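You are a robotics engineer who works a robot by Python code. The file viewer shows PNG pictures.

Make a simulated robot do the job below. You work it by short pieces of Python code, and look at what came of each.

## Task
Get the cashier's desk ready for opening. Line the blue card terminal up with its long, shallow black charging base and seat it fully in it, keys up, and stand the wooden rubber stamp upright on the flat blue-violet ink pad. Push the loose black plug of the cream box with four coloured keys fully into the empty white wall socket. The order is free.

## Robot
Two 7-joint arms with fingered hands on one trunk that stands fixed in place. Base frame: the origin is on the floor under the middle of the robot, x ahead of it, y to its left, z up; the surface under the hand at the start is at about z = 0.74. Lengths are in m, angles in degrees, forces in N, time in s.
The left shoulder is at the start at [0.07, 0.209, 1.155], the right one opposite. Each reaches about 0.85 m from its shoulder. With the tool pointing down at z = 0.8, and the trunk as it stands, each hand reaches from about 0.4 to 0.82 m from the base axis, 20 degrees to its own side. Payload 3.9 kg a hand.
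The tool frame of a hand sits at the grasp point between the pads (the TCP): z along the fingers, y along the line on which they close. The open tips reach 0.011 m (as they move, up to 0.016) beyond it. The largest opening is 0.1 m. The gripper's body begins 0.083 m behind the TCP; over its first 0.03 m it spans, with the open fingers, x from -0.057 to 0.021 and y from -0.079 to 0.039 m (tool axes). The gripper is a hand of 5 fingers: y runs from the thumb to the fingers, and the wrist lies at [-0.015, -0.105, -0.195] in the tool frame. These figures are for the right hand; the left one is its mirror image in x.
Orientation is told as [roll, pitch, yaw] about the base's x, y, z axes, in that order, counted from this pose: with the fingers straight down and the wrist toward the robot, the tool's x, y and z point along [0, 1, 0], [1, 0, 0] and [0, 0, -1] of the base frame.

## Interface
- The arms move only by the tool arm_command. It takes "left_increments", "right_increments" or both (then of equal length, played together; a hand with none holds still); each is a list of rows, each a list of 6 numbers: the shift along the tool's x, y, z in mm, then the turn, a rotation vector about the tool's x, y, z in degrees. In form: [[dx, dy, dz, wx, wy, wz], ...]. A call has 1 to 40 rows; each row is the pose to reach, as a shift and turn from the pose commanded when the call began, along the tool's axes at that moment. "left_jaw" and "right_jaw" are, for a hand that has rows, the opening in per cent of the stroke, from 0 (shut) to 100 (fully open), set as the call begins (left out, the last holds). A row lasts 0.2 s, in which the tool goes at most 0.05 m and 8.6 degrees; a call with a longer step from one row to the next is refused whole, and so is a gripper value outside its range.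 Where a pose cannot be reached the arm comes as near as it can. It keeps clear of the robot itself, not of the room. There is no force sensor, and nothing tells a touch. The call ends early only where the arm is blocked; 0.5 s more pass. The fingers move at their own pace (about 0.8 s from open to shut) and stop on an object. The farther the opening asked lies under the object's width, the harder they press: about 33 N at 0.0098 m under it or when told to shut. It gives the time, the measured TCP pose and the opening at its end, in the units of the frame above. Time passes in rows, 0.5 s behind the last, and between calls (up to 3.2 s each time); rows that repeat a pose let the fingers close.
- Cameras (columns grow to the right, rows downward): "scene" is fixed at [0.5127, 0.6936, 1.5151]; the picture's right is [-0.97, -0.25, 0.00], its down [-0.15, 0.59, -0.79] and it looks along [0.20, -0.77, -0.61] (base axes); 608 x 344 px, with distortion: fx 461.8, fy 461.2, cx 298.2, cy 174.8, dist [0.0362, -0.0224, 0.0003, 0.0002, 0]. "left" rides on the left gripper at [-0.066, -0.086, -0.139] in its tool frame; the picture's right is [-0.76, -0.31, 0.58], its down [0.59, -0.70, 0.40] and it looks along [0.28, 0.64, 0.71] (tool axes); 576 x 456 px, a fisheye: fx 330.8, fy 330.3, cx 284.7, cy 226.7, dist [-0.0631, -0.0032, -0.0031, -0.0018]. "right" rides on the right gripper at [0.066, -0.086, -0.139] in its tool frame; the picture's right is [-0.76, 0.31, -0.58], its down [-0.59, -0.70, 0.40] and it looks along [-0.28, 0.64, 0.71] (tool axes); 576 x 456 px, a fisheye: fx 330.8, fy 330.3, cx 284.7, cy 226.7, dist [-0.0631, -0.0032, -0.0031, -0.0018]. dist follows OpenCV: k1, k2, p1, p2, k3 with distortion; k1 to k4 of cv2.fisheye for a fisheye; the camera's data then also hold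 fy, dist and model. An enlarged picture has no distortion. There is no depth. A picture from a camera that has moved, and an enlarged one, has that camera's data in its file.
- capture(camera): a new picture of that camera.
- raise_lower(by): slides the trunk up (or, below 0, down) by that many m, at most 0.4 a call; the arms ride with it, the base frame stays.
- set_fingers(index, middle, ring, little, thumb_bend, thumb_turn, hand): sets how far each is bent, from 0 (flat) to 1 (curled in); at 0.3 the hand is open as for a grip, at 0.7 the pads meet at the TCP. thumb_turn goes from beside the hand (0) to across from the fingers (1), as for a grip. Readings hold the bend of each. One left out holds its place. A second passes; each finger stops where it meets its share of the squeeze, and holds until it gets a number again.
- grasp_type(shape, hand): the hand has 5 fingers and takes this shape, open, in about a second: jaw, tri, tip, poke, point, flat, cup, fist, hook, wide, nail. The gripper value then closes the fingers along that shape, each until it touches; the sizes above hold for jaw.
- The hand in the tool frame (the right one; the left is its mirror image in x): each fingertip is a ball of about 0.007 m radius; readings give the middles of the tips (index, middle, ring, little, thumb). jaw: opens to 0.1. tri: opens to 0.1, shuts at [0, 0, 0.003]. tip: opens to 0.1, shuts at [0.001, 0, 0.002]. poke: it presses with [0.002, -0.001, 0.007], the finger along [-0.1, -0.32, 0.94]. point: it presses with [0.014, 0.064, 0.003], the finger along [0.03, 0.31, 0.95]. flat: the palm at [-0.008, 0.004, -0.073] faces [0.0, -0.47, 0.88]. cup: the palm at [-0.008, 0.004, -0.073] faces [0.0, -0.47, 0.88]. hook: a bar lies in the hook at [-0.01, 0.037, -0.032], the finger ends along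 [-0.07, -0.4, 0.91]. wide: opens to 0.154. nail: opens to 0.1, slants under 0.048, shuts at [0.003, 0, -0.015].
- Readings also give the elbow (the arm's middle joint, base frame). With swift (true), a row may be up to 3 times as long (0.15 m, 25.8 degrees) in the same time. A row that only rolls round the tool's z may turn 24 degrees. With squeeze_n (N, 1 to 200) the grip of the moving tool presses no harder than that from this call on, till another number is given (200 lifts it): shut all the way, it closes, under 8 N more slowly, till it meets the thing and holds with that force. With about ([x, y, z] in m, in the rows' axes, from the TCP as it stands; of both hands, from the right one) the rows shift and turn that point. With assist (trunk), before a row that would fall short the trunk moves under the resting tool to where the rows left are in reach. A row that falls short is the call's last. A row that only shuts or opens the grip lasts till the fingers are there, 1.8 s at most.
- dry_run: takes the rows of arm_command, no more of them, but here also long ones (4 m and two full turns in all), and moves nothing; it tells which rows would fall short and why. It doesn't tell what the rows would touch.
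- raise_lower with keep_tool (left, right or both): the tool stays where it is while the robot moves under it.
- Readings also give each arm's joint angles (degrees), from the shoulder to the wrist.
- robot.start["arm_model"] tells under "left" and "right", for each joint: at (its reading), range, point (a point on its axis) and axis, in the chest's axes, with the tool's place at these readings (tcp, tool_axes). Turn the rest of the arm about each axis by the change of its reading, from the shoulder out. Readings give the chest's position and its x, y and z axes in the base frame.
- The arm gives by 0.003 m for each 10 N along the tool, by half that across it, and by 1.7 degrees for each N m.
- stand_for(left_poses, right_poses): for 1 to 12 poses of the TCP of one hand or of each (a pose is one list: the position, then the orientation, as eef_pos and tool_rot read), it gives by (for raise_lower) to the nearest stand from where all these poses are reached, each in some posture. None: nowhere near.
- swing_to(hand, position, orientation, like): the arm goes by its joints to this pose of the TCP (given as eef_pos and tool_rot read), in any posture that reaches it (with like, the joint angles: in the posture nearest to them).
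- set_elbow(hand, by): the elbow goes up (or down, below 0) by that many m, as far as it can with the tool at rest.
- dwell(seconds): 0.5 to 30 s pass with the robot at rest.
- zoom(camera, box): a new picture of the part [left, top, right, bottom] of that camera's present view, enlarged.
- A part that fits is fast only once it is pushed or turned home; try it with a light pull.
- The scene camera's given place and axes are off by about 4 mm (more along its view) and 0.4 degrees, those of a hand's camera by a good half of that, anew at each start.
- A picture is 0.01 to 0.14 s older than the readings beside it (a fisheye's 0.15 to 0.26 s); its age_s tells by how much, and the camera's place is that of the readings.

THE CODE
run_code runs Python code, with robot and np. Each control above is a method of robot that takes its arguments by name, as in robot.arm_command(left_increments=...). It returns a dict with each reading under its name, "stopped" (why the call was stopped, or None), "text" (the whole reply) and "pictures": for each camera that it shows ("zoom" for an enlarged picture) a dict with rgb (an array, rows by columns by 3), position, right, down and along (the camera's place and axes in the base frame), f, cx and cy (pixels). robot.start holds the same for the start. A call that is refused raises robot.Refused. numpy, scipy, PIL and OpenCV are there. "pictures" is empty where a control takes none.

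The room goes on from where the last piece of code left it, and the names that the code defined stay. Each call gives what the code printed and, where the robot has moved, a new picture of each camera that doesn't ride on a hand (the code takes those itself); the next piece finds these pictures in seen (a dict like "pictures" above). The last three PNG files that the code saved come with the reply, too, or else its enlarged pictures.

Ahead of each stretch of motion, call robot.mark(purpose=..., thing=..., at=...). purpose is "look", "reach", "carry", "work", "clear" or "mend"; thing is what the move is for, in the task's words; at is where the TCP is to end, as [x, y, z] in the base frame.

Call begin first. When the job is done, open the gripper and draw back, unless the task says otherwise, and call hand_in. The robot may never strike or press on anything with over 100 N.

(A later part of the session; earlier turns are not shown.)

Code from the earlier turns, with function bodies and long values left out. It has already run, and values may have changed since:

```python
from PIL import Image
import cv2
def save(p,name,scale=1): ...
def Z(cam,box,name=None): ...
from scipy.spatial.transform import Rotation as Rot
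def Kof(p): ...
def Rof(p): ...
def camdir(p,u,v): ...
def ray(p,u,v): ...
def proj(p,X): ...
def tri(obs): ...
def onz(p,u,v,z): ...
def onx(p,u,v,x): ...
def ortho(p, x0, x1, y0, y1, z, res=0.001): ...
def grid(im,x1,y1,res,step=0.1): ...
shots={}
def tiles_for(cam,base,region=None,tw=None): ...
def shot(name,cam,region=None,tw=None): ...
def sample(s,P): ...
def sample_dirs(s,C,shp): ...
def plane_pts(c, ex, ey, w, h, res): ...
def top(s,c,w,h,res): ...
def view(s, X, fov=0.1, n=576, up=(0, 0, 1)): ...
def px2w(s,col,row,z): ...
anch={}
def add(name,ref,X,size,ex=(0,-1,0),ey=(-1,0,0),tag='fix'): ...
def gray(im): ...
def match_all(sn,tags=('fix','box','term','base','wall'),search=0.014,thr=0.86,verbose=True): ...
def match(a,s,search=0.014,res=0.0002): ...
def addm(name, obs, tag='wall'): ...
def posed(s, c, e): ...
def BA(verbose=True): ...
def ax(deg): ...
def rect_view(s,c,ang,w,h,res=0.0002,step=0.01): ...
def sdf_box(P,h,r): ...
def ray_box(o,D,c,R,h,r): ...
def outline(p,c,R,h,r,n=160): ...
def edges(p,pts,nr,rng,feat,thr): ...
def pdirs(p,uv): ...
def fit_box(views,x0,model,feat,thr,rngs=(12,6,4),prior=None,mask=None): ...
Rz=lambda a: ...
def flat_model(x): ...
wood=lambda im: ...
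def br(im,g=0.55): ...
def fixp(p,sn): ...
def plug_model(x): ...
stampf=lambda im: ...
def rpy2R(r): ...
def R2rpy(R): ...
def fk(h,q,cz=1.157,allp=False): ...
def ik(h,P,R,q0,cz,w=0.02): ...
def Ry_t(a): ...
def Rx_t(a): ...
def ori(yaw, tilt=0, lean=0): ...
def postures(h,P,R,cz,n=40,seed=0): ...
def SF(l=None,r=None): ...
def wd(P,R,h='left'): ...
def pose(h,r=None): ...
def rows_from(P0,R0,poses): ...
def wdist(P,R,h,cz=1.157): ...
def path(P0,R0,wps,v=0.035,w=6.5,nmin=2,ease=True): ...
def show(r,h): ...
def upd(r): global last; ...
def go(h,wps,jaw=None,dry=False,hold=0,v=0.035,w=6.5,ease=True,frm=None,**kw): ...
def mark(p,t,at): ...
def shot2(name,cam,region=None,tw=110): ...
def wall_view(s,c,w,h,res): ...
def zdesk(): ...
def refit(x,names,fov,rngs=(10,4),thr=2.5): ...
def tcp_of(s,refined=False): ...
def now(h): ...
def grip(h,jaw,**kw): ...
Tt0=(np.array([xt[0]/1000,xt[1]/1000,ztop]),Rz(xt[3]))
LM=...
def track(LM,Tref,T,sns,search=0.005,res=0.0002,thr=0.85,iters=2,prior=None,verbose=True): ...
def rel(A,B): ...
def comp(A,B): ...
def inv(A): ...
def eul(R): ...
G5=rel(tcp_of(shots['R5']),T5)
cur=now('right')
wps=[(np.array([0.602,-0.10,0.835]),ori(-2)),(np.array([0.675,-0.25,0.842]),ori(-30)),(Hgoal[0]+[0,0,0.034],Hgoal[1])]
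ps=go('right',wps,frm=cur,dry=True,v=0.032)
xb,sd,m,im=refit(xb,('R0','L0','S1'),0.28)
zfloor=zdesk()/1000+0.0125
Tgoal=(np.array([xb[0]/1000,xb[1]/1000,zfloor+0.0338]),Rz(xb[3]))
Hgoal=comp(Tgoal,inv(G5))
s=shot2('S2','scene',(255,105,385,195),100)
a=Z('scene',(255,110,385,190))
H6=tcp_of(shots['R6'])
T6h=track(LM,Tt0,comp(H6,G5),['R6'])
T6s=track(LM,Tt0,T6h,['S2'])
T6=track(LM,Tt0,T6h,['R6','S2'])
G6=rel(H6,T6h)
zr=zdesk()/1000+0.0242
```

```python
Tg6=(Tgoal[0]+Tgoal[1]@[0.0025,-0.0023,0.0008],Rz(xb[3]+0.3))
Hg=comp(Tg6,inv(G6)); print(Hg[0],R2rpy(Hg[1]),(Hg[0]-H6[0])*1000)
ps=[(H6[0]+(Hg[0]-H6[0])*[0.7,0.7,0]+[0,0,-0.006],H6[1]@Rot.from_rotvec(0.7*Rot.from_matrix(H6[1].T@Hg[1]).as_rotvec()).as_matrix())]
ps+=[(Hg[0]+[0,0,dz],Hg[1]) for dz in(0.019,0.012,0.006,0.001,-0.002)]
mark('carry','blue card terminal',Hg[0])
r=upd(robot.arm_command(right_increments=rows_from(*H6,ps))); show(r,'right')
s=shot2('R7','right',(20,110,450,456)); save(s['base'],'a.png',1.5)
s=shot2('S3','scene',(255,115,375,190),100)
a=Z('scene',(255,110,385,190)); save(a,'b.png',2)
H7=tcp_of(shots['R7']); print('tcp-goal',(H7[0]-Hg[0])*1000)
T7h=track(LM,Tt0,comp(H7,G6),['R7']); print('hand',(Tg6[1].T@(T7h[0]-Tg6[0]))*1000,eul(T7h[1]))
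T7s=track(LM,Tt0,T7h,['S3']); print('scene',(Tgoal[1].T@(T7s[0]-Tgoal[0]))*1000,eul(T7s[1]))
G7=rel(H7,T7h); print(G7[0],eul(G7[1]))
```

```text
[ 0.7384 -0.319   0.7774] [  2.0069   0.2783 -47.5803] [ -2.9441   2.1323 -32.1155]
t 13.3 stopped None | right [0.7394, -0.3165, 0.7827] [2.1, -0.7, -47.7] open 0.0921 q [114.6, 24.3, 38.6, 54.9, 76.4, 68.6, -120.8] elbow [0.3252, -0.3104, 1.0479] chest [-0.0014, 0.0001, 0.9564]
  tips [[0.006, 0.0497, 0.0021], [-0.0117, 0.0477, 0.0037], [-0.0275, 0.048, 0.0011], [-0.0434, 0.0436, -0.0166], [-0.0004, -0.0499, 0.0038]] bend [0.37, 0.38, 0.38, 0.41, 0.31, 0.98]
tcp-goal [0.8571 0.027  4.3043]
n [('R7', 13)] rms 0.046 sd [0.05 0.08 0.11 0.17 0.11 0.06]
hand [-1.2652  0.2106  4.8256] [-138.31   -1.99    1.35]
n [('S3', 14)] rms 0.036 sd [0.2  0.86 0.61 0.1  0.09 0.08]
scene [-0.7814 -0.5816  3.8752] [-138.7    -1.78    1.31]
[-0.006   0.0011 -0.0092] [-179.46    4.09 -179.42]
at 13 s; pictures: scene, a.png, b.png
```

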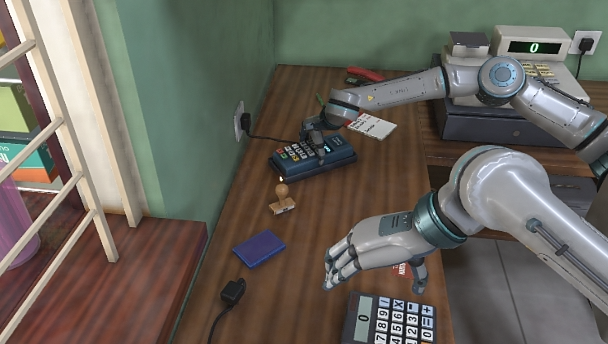

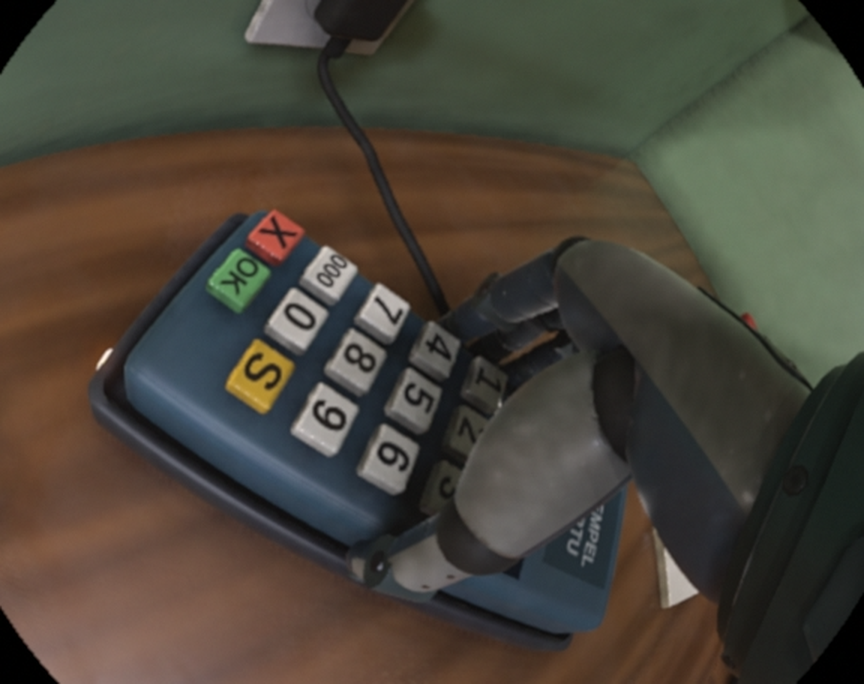

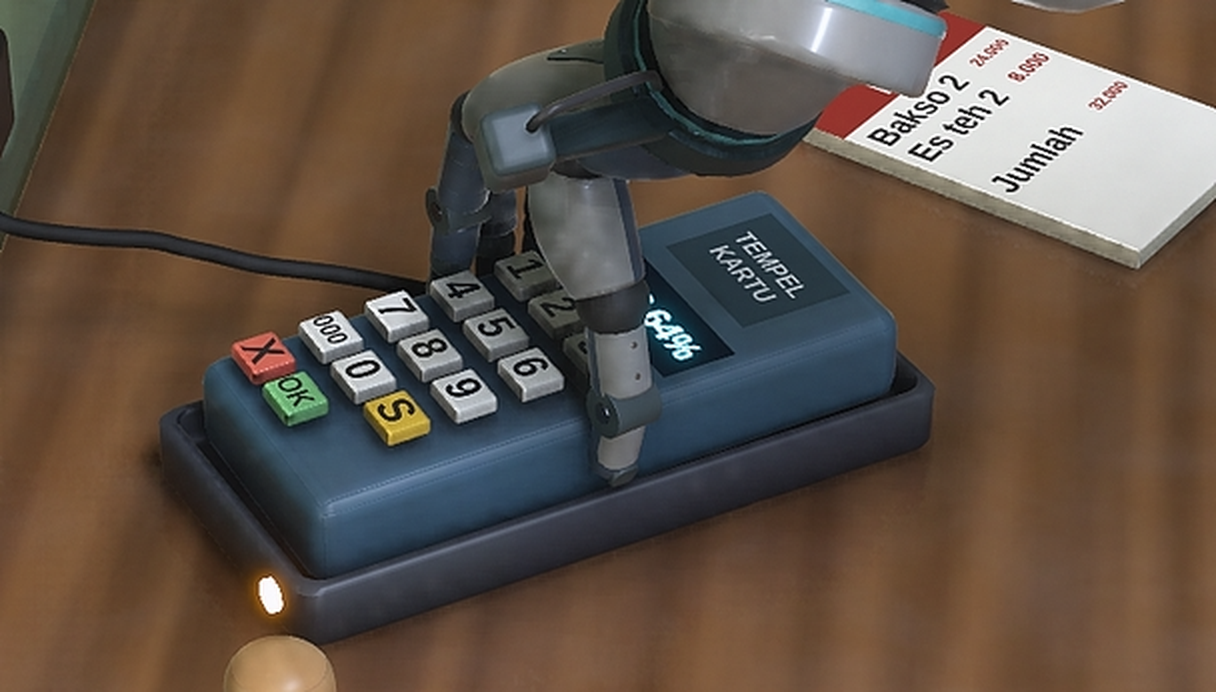

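```python
shot2('S3','scene',(225,100,375,190),100)
Xc=np.array([0.77,-0.33,0.765])
v1=view(shots['S1'],Xc,0.36,1100)['rgb'][280:800]; v3=view(shots['S3'],Xc,0.36,1100)['rgb'][280:800]
Image.fromarray(np.vstack([br(v1,0.7),br(v3,0.7)])).save('a.png')
Image.fromarray(br((v1*0.5+v3*0.5),0.7)).save('b.png')
Image.fromarray(rect_view(shots['R7'],[xb[0]/1000,xb[1]/1000,zr],xb[3],1300,900)).save('c.png')
```

```text
at 13 s; pictures: a.png, b.png, c.png
```

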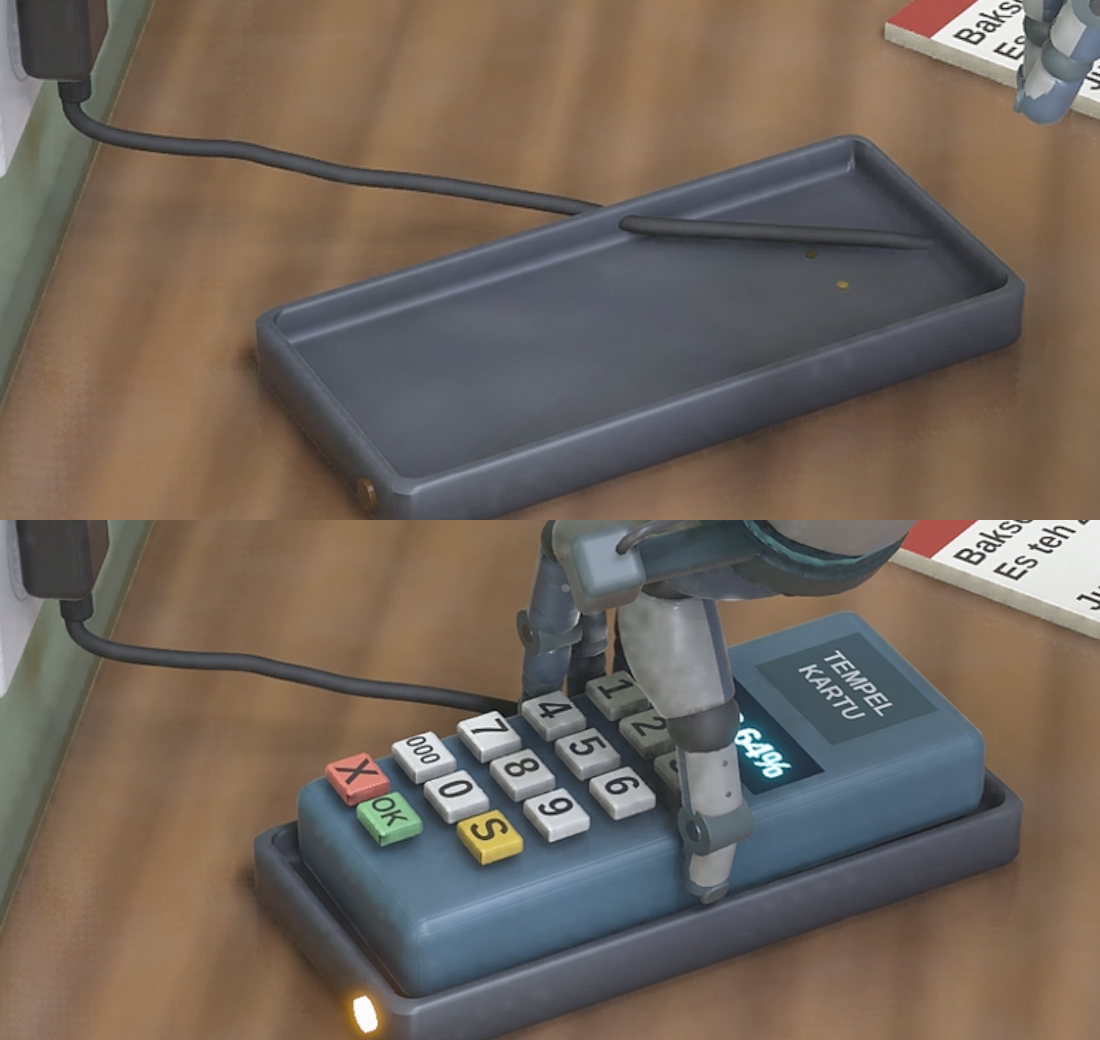

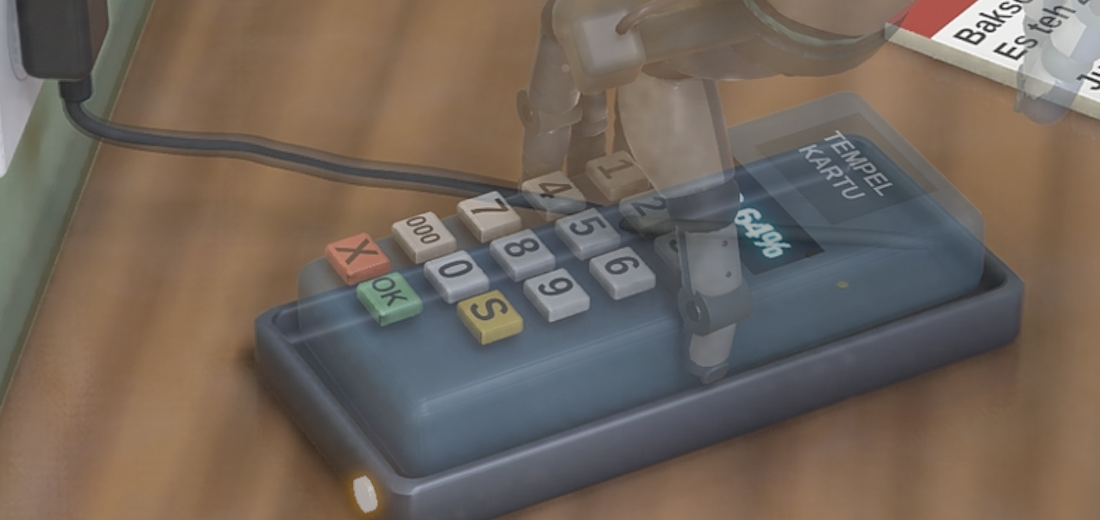

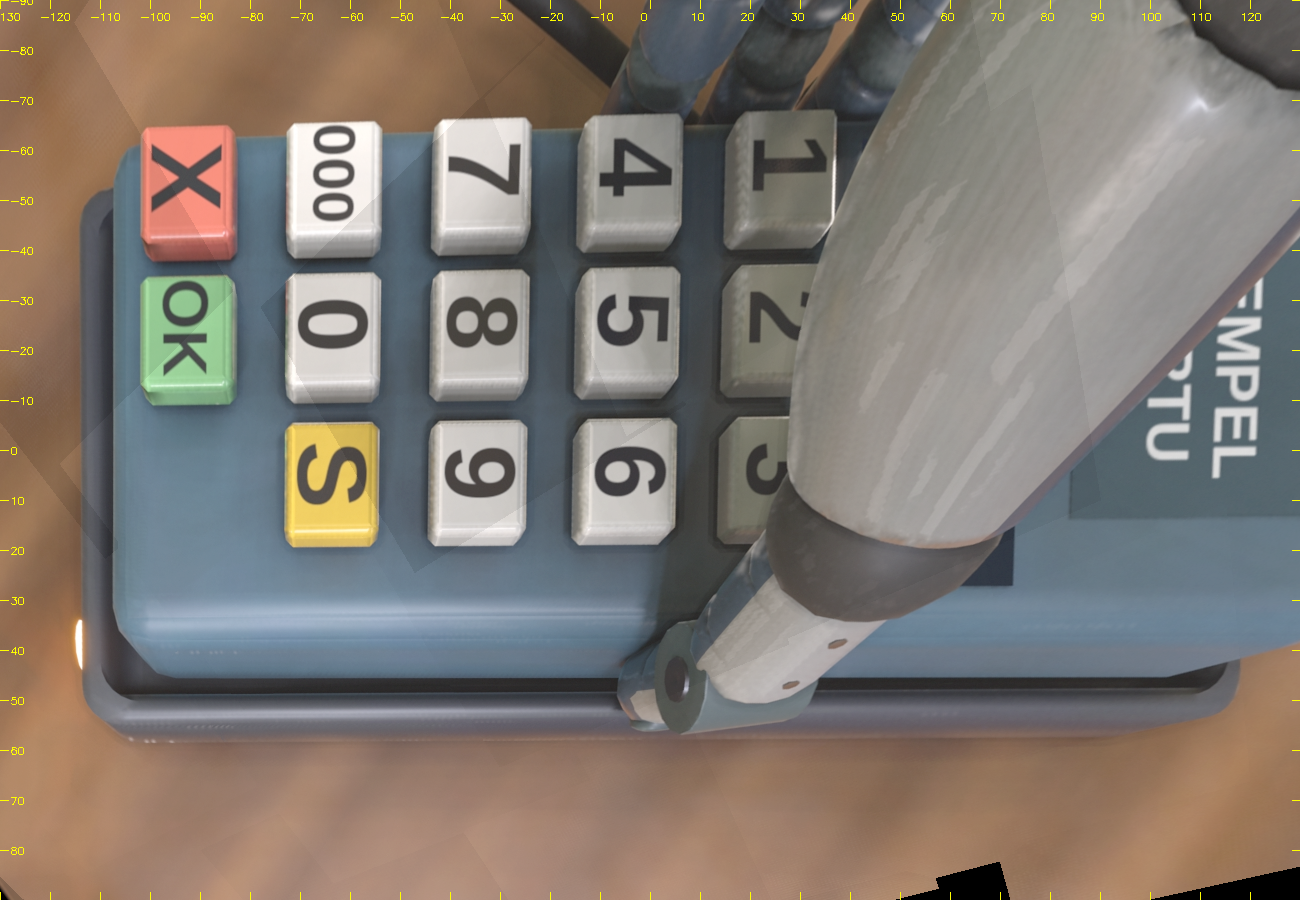

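```python
mark('work','blue card terminal',Hg[0])
r=upd(robot.arm_command(right_increments=[[0,0,1.5,0,1.0,-0.4],[0,0,3,0,2.0,-0.8],[0,0,4,0,2.0,-0.8]])); show(r,'right')
s=shot2('R8','right',(20,110,450,456))
s=shot2('S4','scene',(225,100,375,190),100)
a=Z('scene',(255,110,385,190)); save(a,'b.png',2)
H8=tcp_of(shots['R8']); print('tcp-goal',(H8[0]-Hg[0])*1000)
T8h=track(LM,Tt0,comp(H8,G7),['R8']); print('hand',(Tg6[1].T@(T8h[0]-Tg6[0]))*1000,eul(T8h[1]))
T8s=track(LM,Tt0,T8h,['S4']); print('scene',(Tgoal[1].T@(T8s[0]-Tgoal[0]))*1000,eul(T8s[1]))
G8=rel(H8,T8h); print(G8[0],eul(G8[1]))
v4=view(shots['S4'],Xc,0.36,1100)['rgb'][280:800]
Image.fromarray(br((v4*0.5+v3*0.5),0.7)).save('a.png')
```

```text
t 14.3 stopped None | right [0.7388, -0.3175, 0.7818] [3.9, -1.1, -47.1] open 0.092 q [115.2, 25.9, 39.0, 57.3, 75.6, 66.3, -118.4] elbow [0.3234, -0.3174, 1.0457] chest [-0.0019, 0.0002, 0.9564]
  tips [[0.006, 0.0497, 0.0021], [-0.0132, 0.0473, 0.0037], [-0.0276, 0.0468, 0.0013], [-0.043, 0.0452, -0.0165], [0.0013, -0.0507, 0.004]] bend [0.37, 0.38, 0.38, 0.4, 0.31, 0.98]
tcp-goal [1.2912 0.4014 3.3222]
n [('R8', 13)] rms 0.047 sd [0.05 0.08 0.11 0.17 0.11 0.06]
hand [-2.0824  0.0223  3.855 ] [-138.83   -1.41    1.63]
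n [('S4', 15)] rms 0.046 sd [0.2  0.86 0.61 0.1  0.09 0.08]
scene [-1.2456 -0.9104  3.2918] [-138.91   -1.26    1.73]
[-0.0055  0.0008 -0.0094] [-178.38    5.38 -179.3 ]
at 14 s; pictures: scene, b.png, a.png
```

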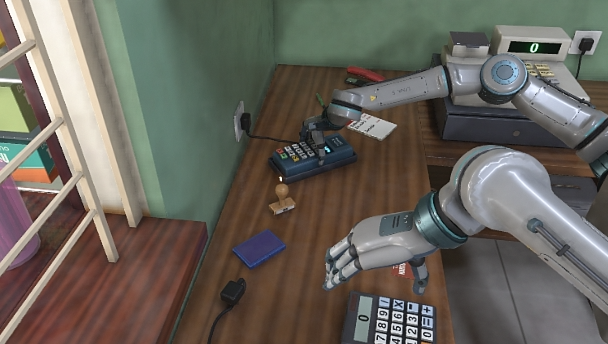

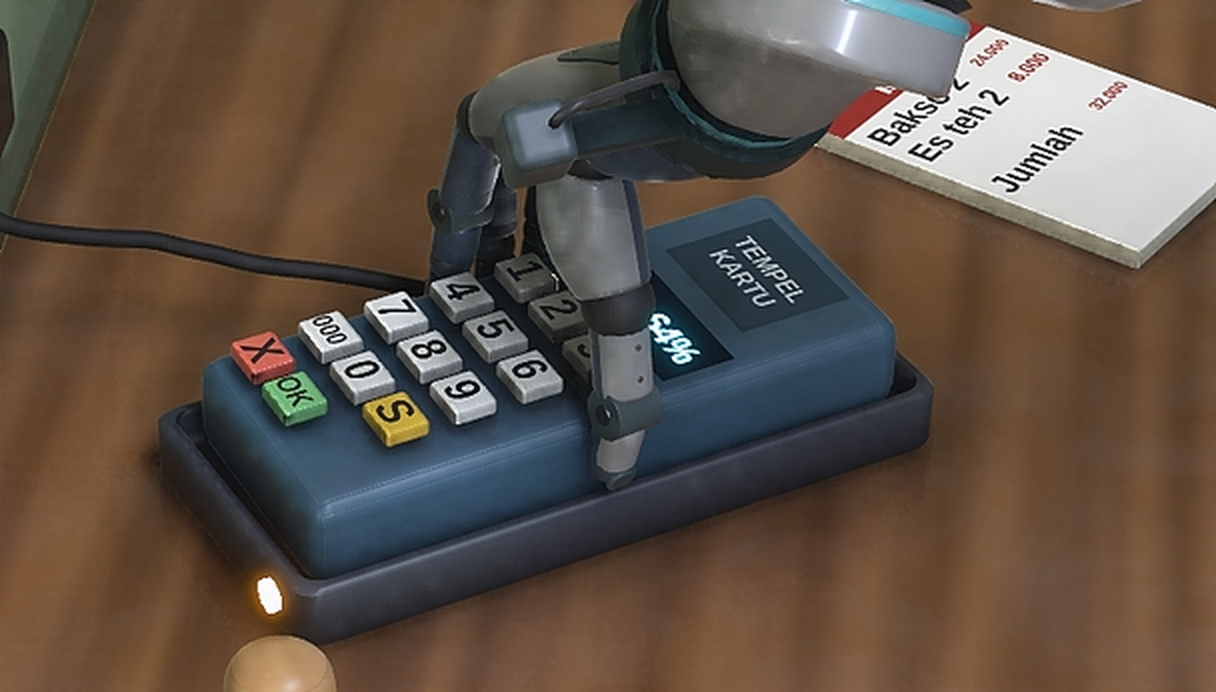

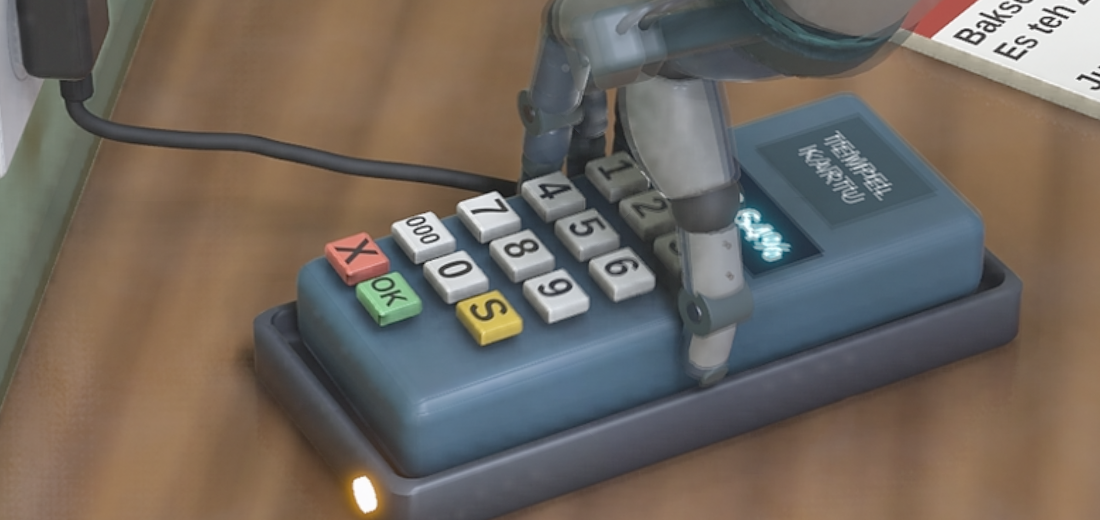

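```python
mark('clear','blue card terminal',Hg[0]+[0,0,0.006])
r=upd(robot.arm_command(right_increments=[[0,0,-6,0,-1.5,0],[0,0,-10,0,-2.5,0]],right_jaw=100)); show(r,'right')
s=shot2('R9','right',(20,110,450,456)); save(s['base'],'a.png',1.5)
s=shot2('S5','scene',(225,100,375,190),100)
a=Z('scene',(255,110,385,190)); save(a,'b.png',2)
H9=tcp_of(shots['R9']); print('tcp-goal',(H9[0]-Hg[0])*1000)
T9h=track(LM,Tt0,T8h,['R9']); print('hand',(Tg6[1].T@(T9h[0]-Tg6[0]))*1000,eul(T9h[1]))
T9s=track(LM,Tt0,T8s,['S5']); print('scene',(Tgoal[1].T@(T9s[0]-Tgoal[0]))*1000,eul(T9s[1]))
```

```text
t 15.2 stopped None | right [0.7381, -0.318, 0.7825] [1.9, 0.3, -46.9] open 0.0931 q [114.7, 24.6, 39.0, 54.8, 77.2, 69.0, -122.6] elbow [0.3255, -0.3112, 1.0469] chest [0.0001, -0.0001, 0.9554]
  tips [[0.0059, 0.053, 0.0019], [-0.0113, 0.0505, 0.0044], [-0.0285, 0.0506, 0.0007], [-0.0434, 0.0467, -0.0172], [0.0014, -0.0517, 0.0045]] bend [0.33, 0.35, 0.35, 0.37, 0.32, 0.98]
tcp-goal [-0.0685  1.6602  3.8236]
n [('R9', 13)] rms 0.046 sd [0.05 0.08 0.11 0.18 0.12 0.06]
hand [-2.2447 -1.6657  3.4512] [-138.51   -0.89    2.75]
n [('S5', 15)] rms 0.038 sd [0.2  0.85 0.6  0.1  0.09 0.08]
scene [-0.6587 -1.9508  3.6141] [-138.69   -0.79    2.93]
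at 15 s; pictures: scene, a.png, b.png
```

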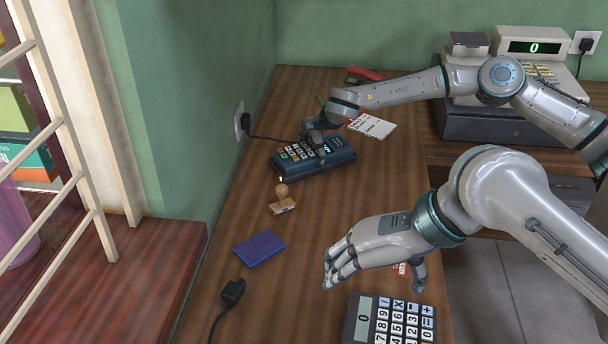

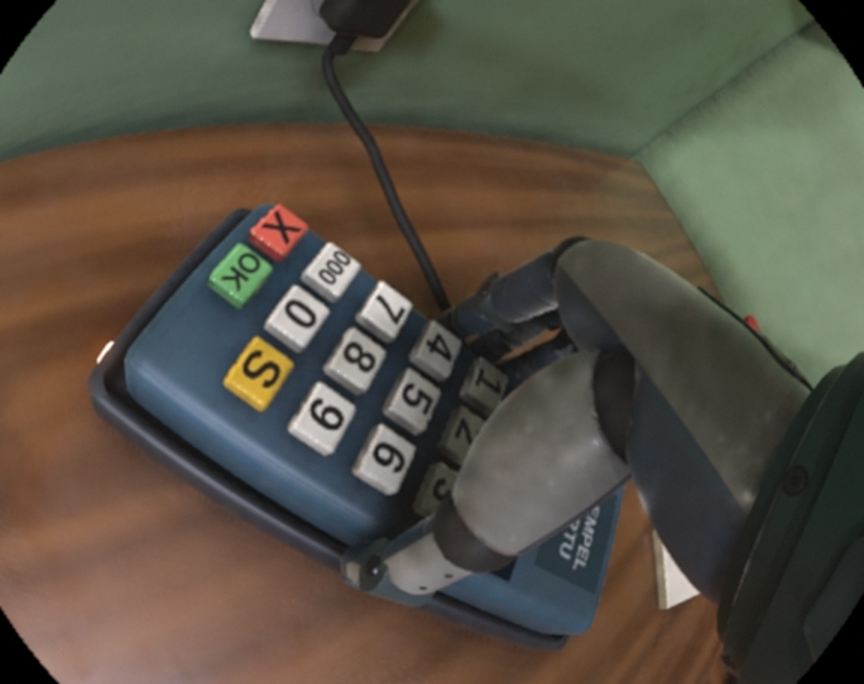

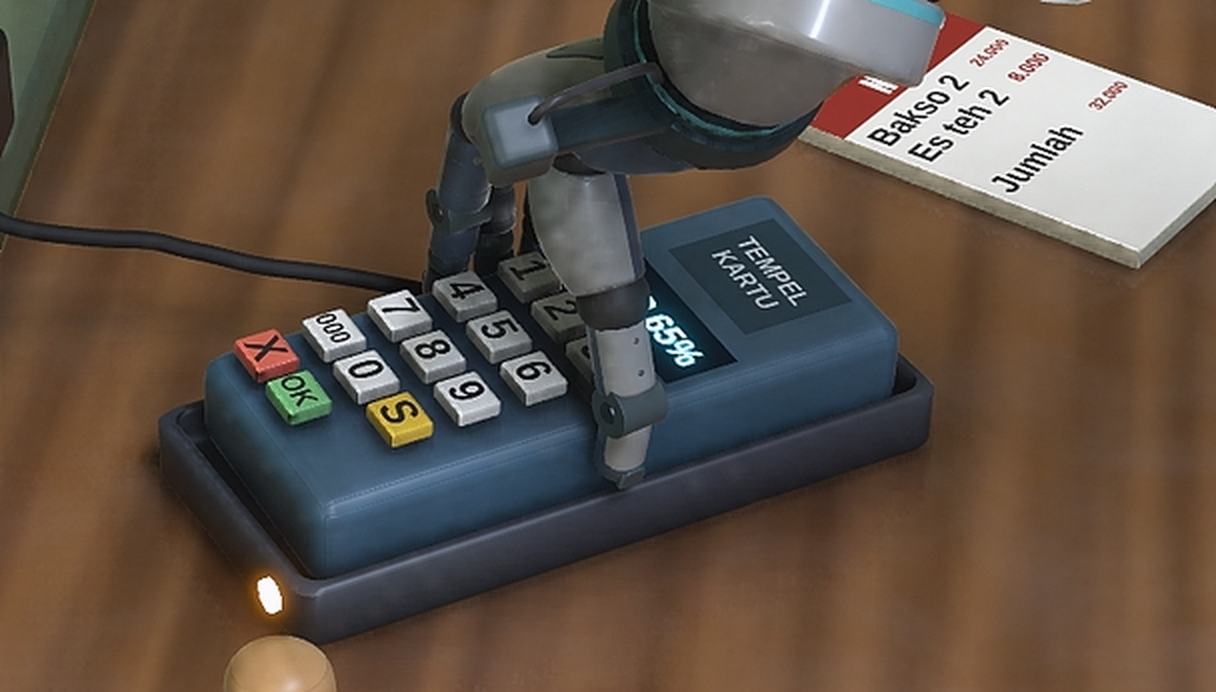

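```python
Xc=np.array([0.80,-0.36,0.77])
VC={k:view(shots[k],Xc,0.40,1200) for k in('R0','L0','S1')}
Image.fromarray(br(VC['R0']['rgb'],0.7)).save('a.png')
Image.fromarray(br(VC['L0']['rgb'],0.7)[200:1000]).save('b.png')
Image.fromarray(br(VC['S1']['rgb'],0.7)[350:850]).save('c.png')
```

```text
at 15 s; pictures: a.png, b.png, c.png
```

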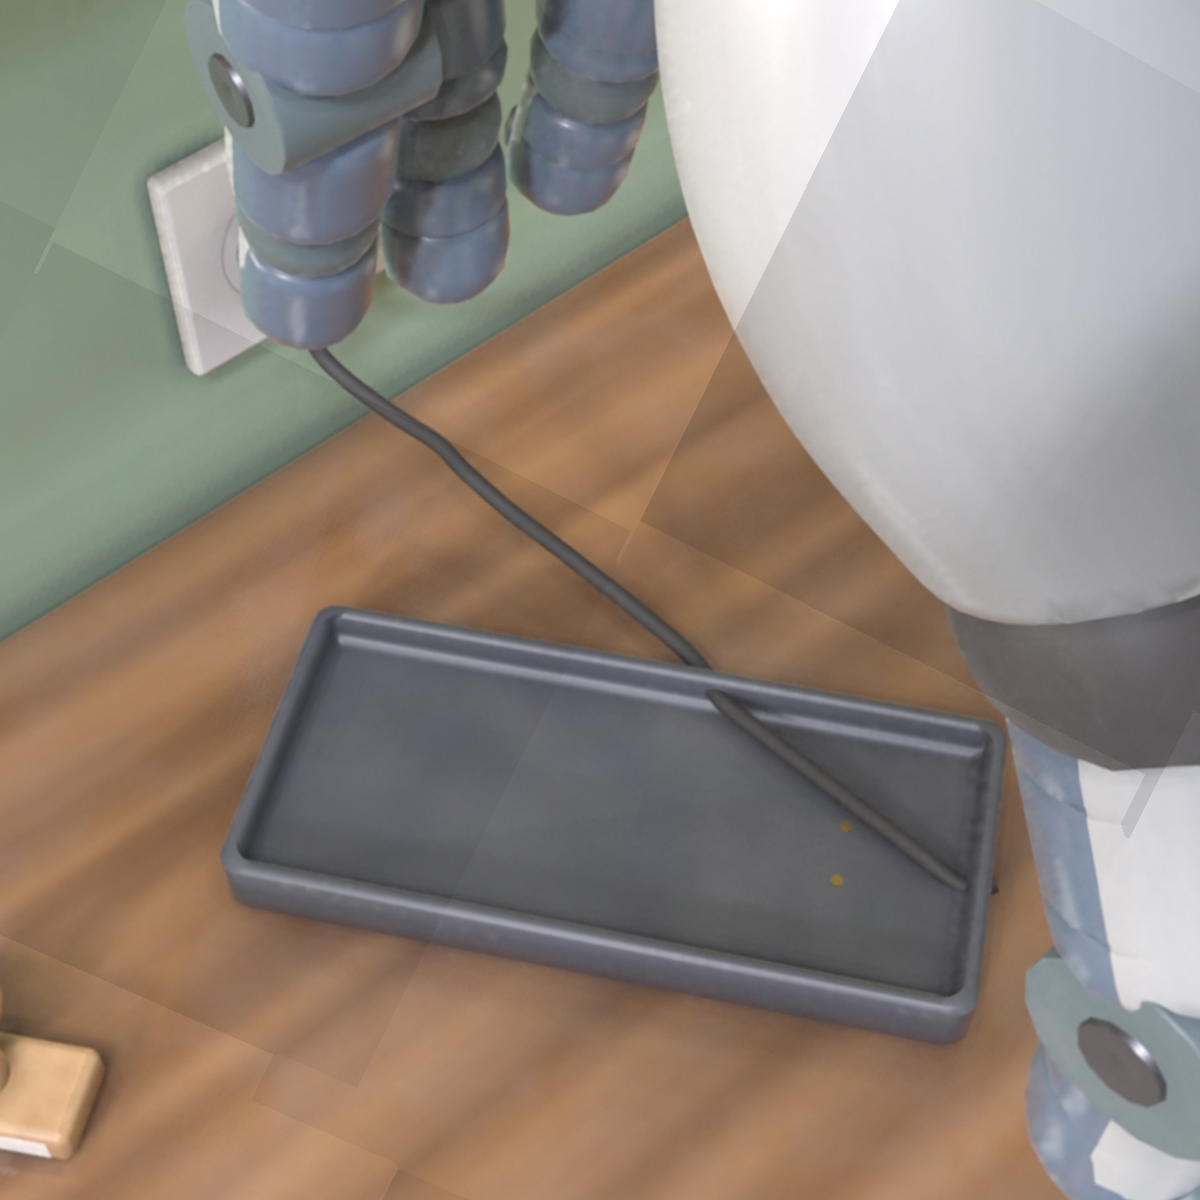

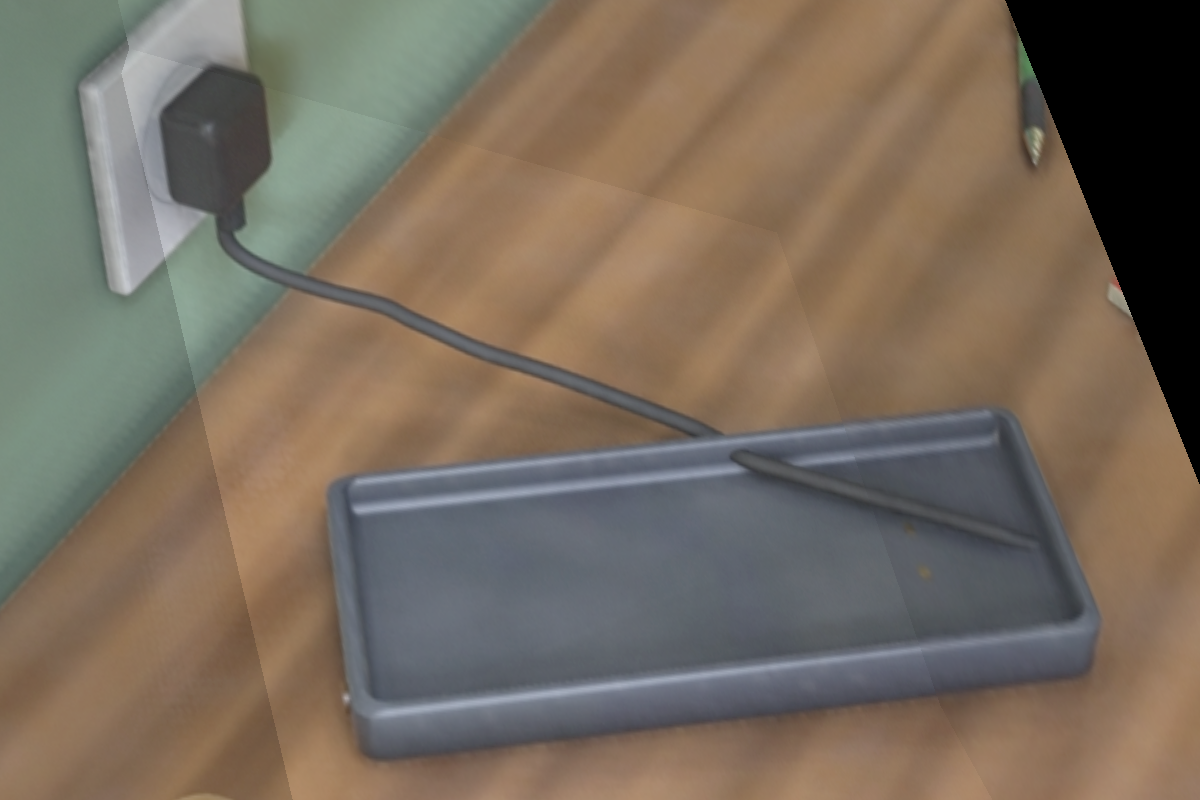

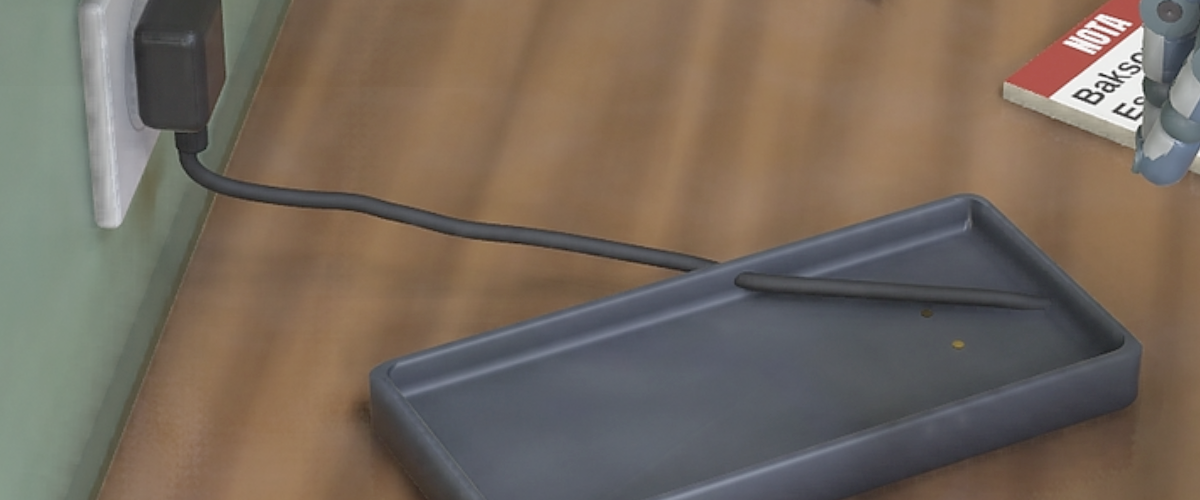

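```python
Tb=(np.array([xb[0]/1000,xb[1]/1000,zr]),Rz(xb[3]))
def shift(sa,sb,X,fov=0.02,mask=None):
    a=gray(view(shots[sa],X,fov,200)['rgb']); b=gray(view(shots[sb],X,fov,200)['rgb'])
    W=np.eye(2,3,dtype=np.float32)
    cc,W=cv2.findTransformECC(a,b,W,cv2.MOTION_TRANSLATION,(3,200,1e-6),None,1)
    v=view(shots[sa],X,fov,20); d=(W[0,2]*v['right']+W[1,2]*v['down'])*fov/200
    a_=v['along']; d=d-a_*d[2]/a_[2]
    return (Tb[1].T@d*1000).round(2)[:2],round(cc,3)
for nm,l in(('tail-far',[-0.116,0.054,-0.004]),('tail-near',[-0.116,-0.054,-0.02]),('head-near',[0.116,-0.054,-0.019])):
    X=Tb[0]+Tb[1]@l
    print(nm,[(k,shift('S1',k,X,0.014)) for k in('S2','S3','S4','S5')])
pts=[((708,690),(735,455),(738,280)),((440,448),(388,305),(352,200))]
for a,b,c in pts:
    X,e=tri([(VC['R0'],*a),(VC['L0'],b[0],b[1]+200),(VC['S1'],c[0],c[1]+350)]); print(X,e,Tb[1].T@(X-Tb[0]))
X,e=tri([(VC['L0'],230,228+200),(VC['S1'],191,150+350)]); print('plug tip',X,e,Tb[1].T@(X-Tb[0]))
ims=[br(view(shots[k],[0.86,-0.35,0.785],0.2,1000)['rgb'][350:600],0.7) for k in('S1','S3','S4','S5')]
for im in ims:
    for y in range(0,250,25): im[y,::6]=(255,255,0)
Image.fromarray(np.vstack(ims)).save('a.png')
```

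```text
tail-far [('S2', (array([-5.57, -3.49]), 0.902)), ('S3', (array([-0.62,  0.16]), 0.987)), ('S4', (array([-0.99,  0.06]), 0.969)), ('S5', (array([-0.94,  0.18]), 0.975))]
tail-near [('S2', (array([-0.08, -0.35]), 0.997)), ('S3', (array([-0.14, -0.31]), 0.997)), ('S4', (array([-0.15, -0.3 ]), 0.998)), ('S5', (array([-0.14, -0.33]), 0.995))]
head-near [('S2', (array([0.41, 0.33]), 0.972)), ('S3', (array([0.27, 1.59]), 0.969)), ('S4', (array([-0.09,  1.69]), 0.97)), ('S5', (array([0.04, 1.79]), 0.972))]
[ 0.7554 -0.3729  0.7575] [0.8125 0.7003 0.3693] [ 0.0192  0.0478 -0.0055]
[ 0.8812 -0.3498  0.7811] [1.4619 1.4823 1.8692] [-0.0895  0.1152  0.0181]
plug tip [ 0.9327 -0.3336  0.8034] [0.1487 0.1487] [-0.1384  0.1378  0.0404]
at 15 s; pictures: a.png
```

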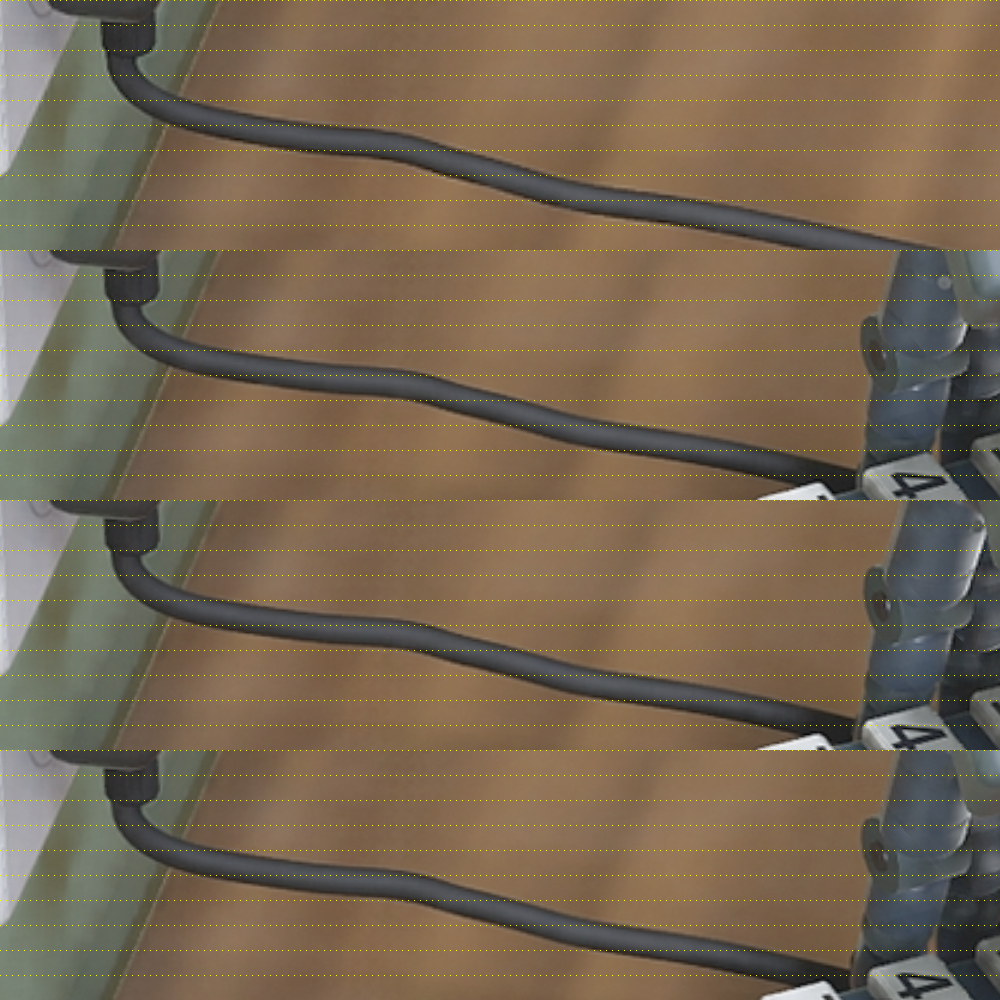

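```python
Xq=np.array([0.9345,-0.336,0.836])
shot2('S5b','scene',(215,90,285,155),70)
ims=[br(view(shots[k],Xq,0.11,500)['rgb'],0.6) for k in('S1','S5b')]
Image.fromarray(np.hstack(ims+[(ims[0]*0.5+ims[1]*0.5).astype(np.uint8)])).save('a.png')
shot2('R9b','right',(140,0,300,110),110)
ims=[br(view(shots[k],Xq,0.11,600)['rgb'],0.6) for k in('R6','R9b')]
Image.fromarray(np.hstack(ims)).save('b.png')
```

```text
at 15 s; pictures: a.png, b.png
```

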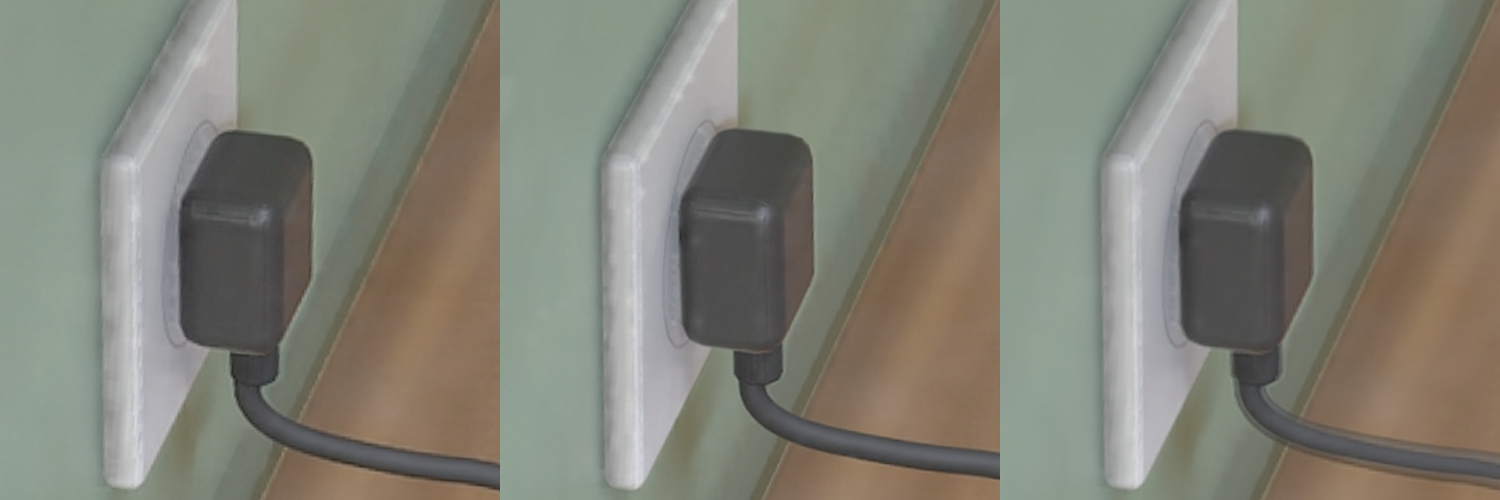

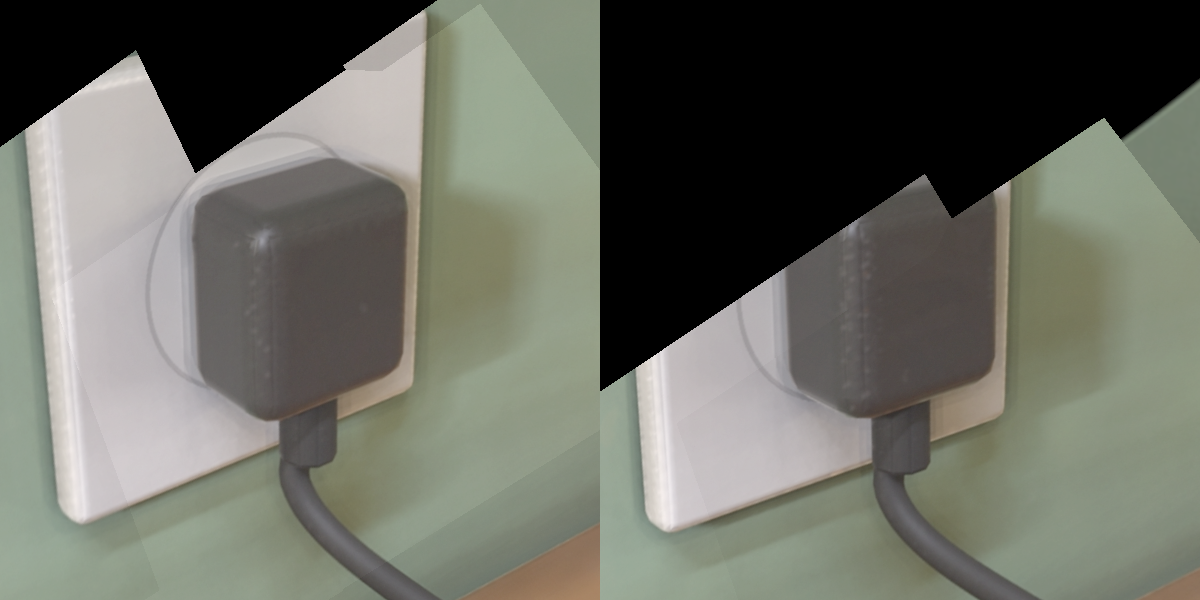

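```python
mark('mend','blue card terminal',H9[0]+Tb[1]@[-0.0085,0.003,-0.0035])
r=grip('right',76)
s=shot2('R10','right',(60,120,330,400))
H10=tcp_of(shots['R10']); T10=track(LM,Tt0,T9h,['R10']); print('hand',(Tg6[1].T@(T10[0]-Tg6[0]))*1000,eul(T10[1]))
G10=rel(H10,T10); print(G10[0],eul(G10[1]),(H10[0]-Hg[0])*1000)
```

```text
t 16.0 stopped None | right [0.7376, -0.3184, 0.7822] [1.9, 0.3, -46.9] open 0.081 q [114.6, 24.7, 39.2, 54.4, 77.4, 68.9, -123.0] elbow [0.3239, -0.3109, 1.0473] chest [0.0005, -0.0003, 0.9555]
  tips [[0.006, 0.0447, 0.003], [-0.0117, 0.0452, 0.0033], [-0.0283, 0.0444, 0.0006], [-0.0419, 0.0427, -0.0153], [-0.0004, -0.0522, 0.0029]] bend [0.41, 0.4, 0.41, 0.43, 0.33, 0.98]
n [('R10', 12)] rms 0.027 sd [0.05 0.08 0.11 0.19 0.12 0.06]
hand [-1.5102  0.2923  5.3718] [-138.32   -0.66    3.36]
[-0.0052  0.     -0.0085] [-178.65    2.55 -176.35] [ 0.985  -1.0543  5.5493]
at 16 s; pictures: scene, 456_zoom.png, 457_zoom.png, 458_zoom.png
```

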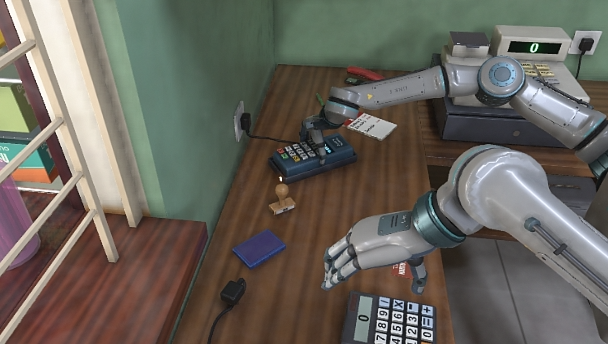

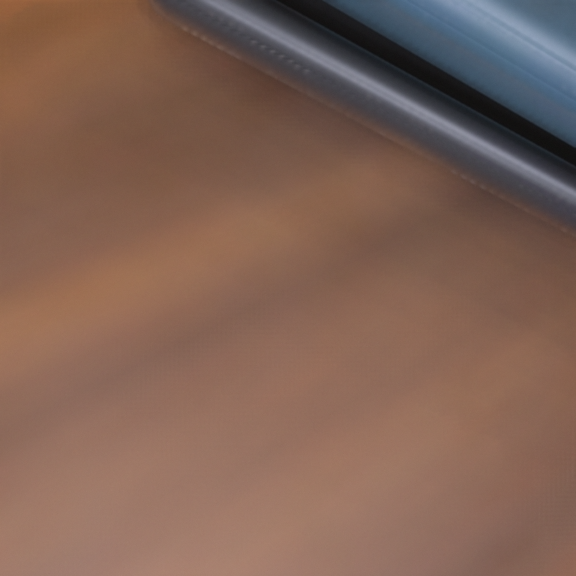

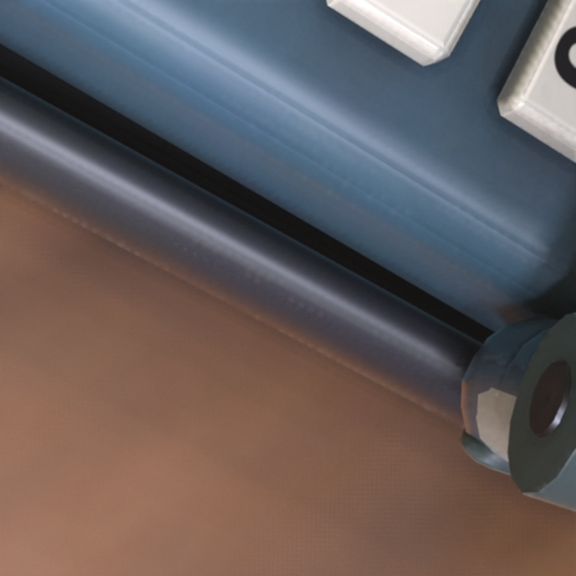

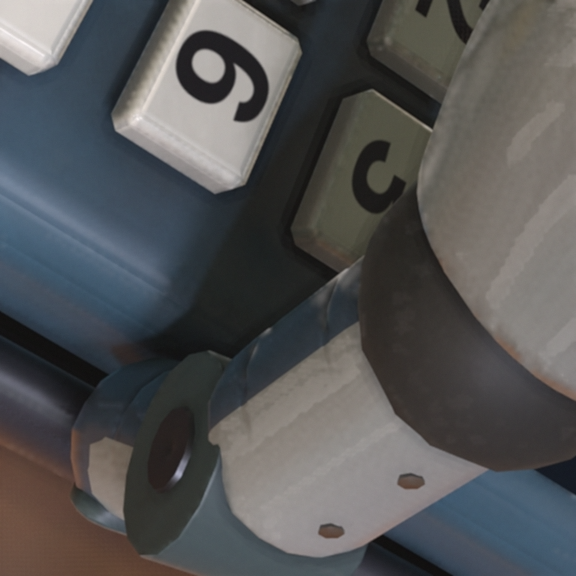

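```python
Rlev=Rz(-137.2); dR=Rot.from_matrix(T10[1].T@Rlev).as_rotvec()
ps=[]
for d,b in(((-3,0.7,-0.5),0.2),((-7,1.3,-1.5),0.5),((-11,2.0,-3.0),0.85),((-14,2.3,-4.2),1.0),((-12,2.3,-5.2),1.0),((-9.5,2.3,-6.0),1.0)):
    T=(T10[0]+Tb[1]@np.array(d)/1000,T10[1]@Rot.from_rotvec(b*dR).as_matrix()); ps.append(comp(T,inv(G10)))
rows=rows_from(*H10,ps); print(np.round(rows,1))
r=upd(robot.arm_command(right_increments=rows)); show(r,'right')
s=shot2('R11','right',(20,110,450,456)); save(s['base'],'a.png',1.5)
s=shot2('S6','scene',(225,100,375,190),100)
a=Z('scene',(225,100,385,190)); save(a,'b.png',2)
H11=tcp_of(shots['R11']); print('tcp-cmd',(H11[0]-ps[-1][0])*1000)
T11h=track(LM,Tt0,comp(H11,G10),['R11']); print('hand',(Tg6[1].T@(T11h[0]-Tg6[0]))*1000,eul(T11h[1]))
T11s=track(LM,Tt0,T11h,['S6']); print('scene',(Tgoal[1].T@(T11s[0]-Tgoal[0]))*1000,eul(T11s[1]))
G11=rel(H11,T11h); print(G11[0],eul(G11[1]))
Image.fromarray(rect_view(shots['R11'],[xb[0]/1000,xb[1]/1000,zr],xb[3],1400,800)).save('c.png')
```

```text
[[ 3.   0.6  0.6  0.7  0.1 -0.2]
 [ 7.   1.1  1.7  1.7  0.4 -0.5]
 [11.   1.7  3.3  2.9  0.6 -0.8]
 [13.9  1.9  4.6  3.4  0.7 -1. ]
 [11.9  1.9  5.5  3.4  0.7 -1. ]
 [ 9.4  1.9  6.2  3.4  0.7 -1. ]]
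t 17.5 stopped None | right [0.7448, -0.3129, 0.7825] [2.5, 3.0, -45.8] open 0.0813 q [111.2, 23.2, 41.8, 47.5, 81.2, 69.9, -129.7] elbow [0.331, -0.3047, 1.0319] chest [-0.0016, -0.0006, 0.9555]
  tips [[0.0047, 0.0457, 0.0028], [-0.0117, 0.0452, 0.0033], [-0.0283, 0.0444, 0.0006], [-0.0433, 0.0446, -0.0174], [0.0004, -0.0535, 0.0028]] bend [0.41, 0.4, 0.41, 0.4, 0.32, 0.98]
tcp-cmd [-1.9291  1.17    3.9198]
n [('R11', 13)] rms 0.04 sd [0.05 0.08 0.11 0.18 0.12 0.05]
hand [-8.8714 -2.8705  3.3991] [-137.21   -2.1     0.4 ]
n [('S6', 16)] rms 0.044 sd [0.2  0.84 0.6  0.1  0.09 0.08]
scene [-8.5535 -3.0491  3.9283] [-137.38   -1.92    0.39]
[-0.0066 -0.0033 -0.0085] [-178.55    4.61 -176.52]
at 17 s; pictures: scene, a.png, b.png, c.png
```

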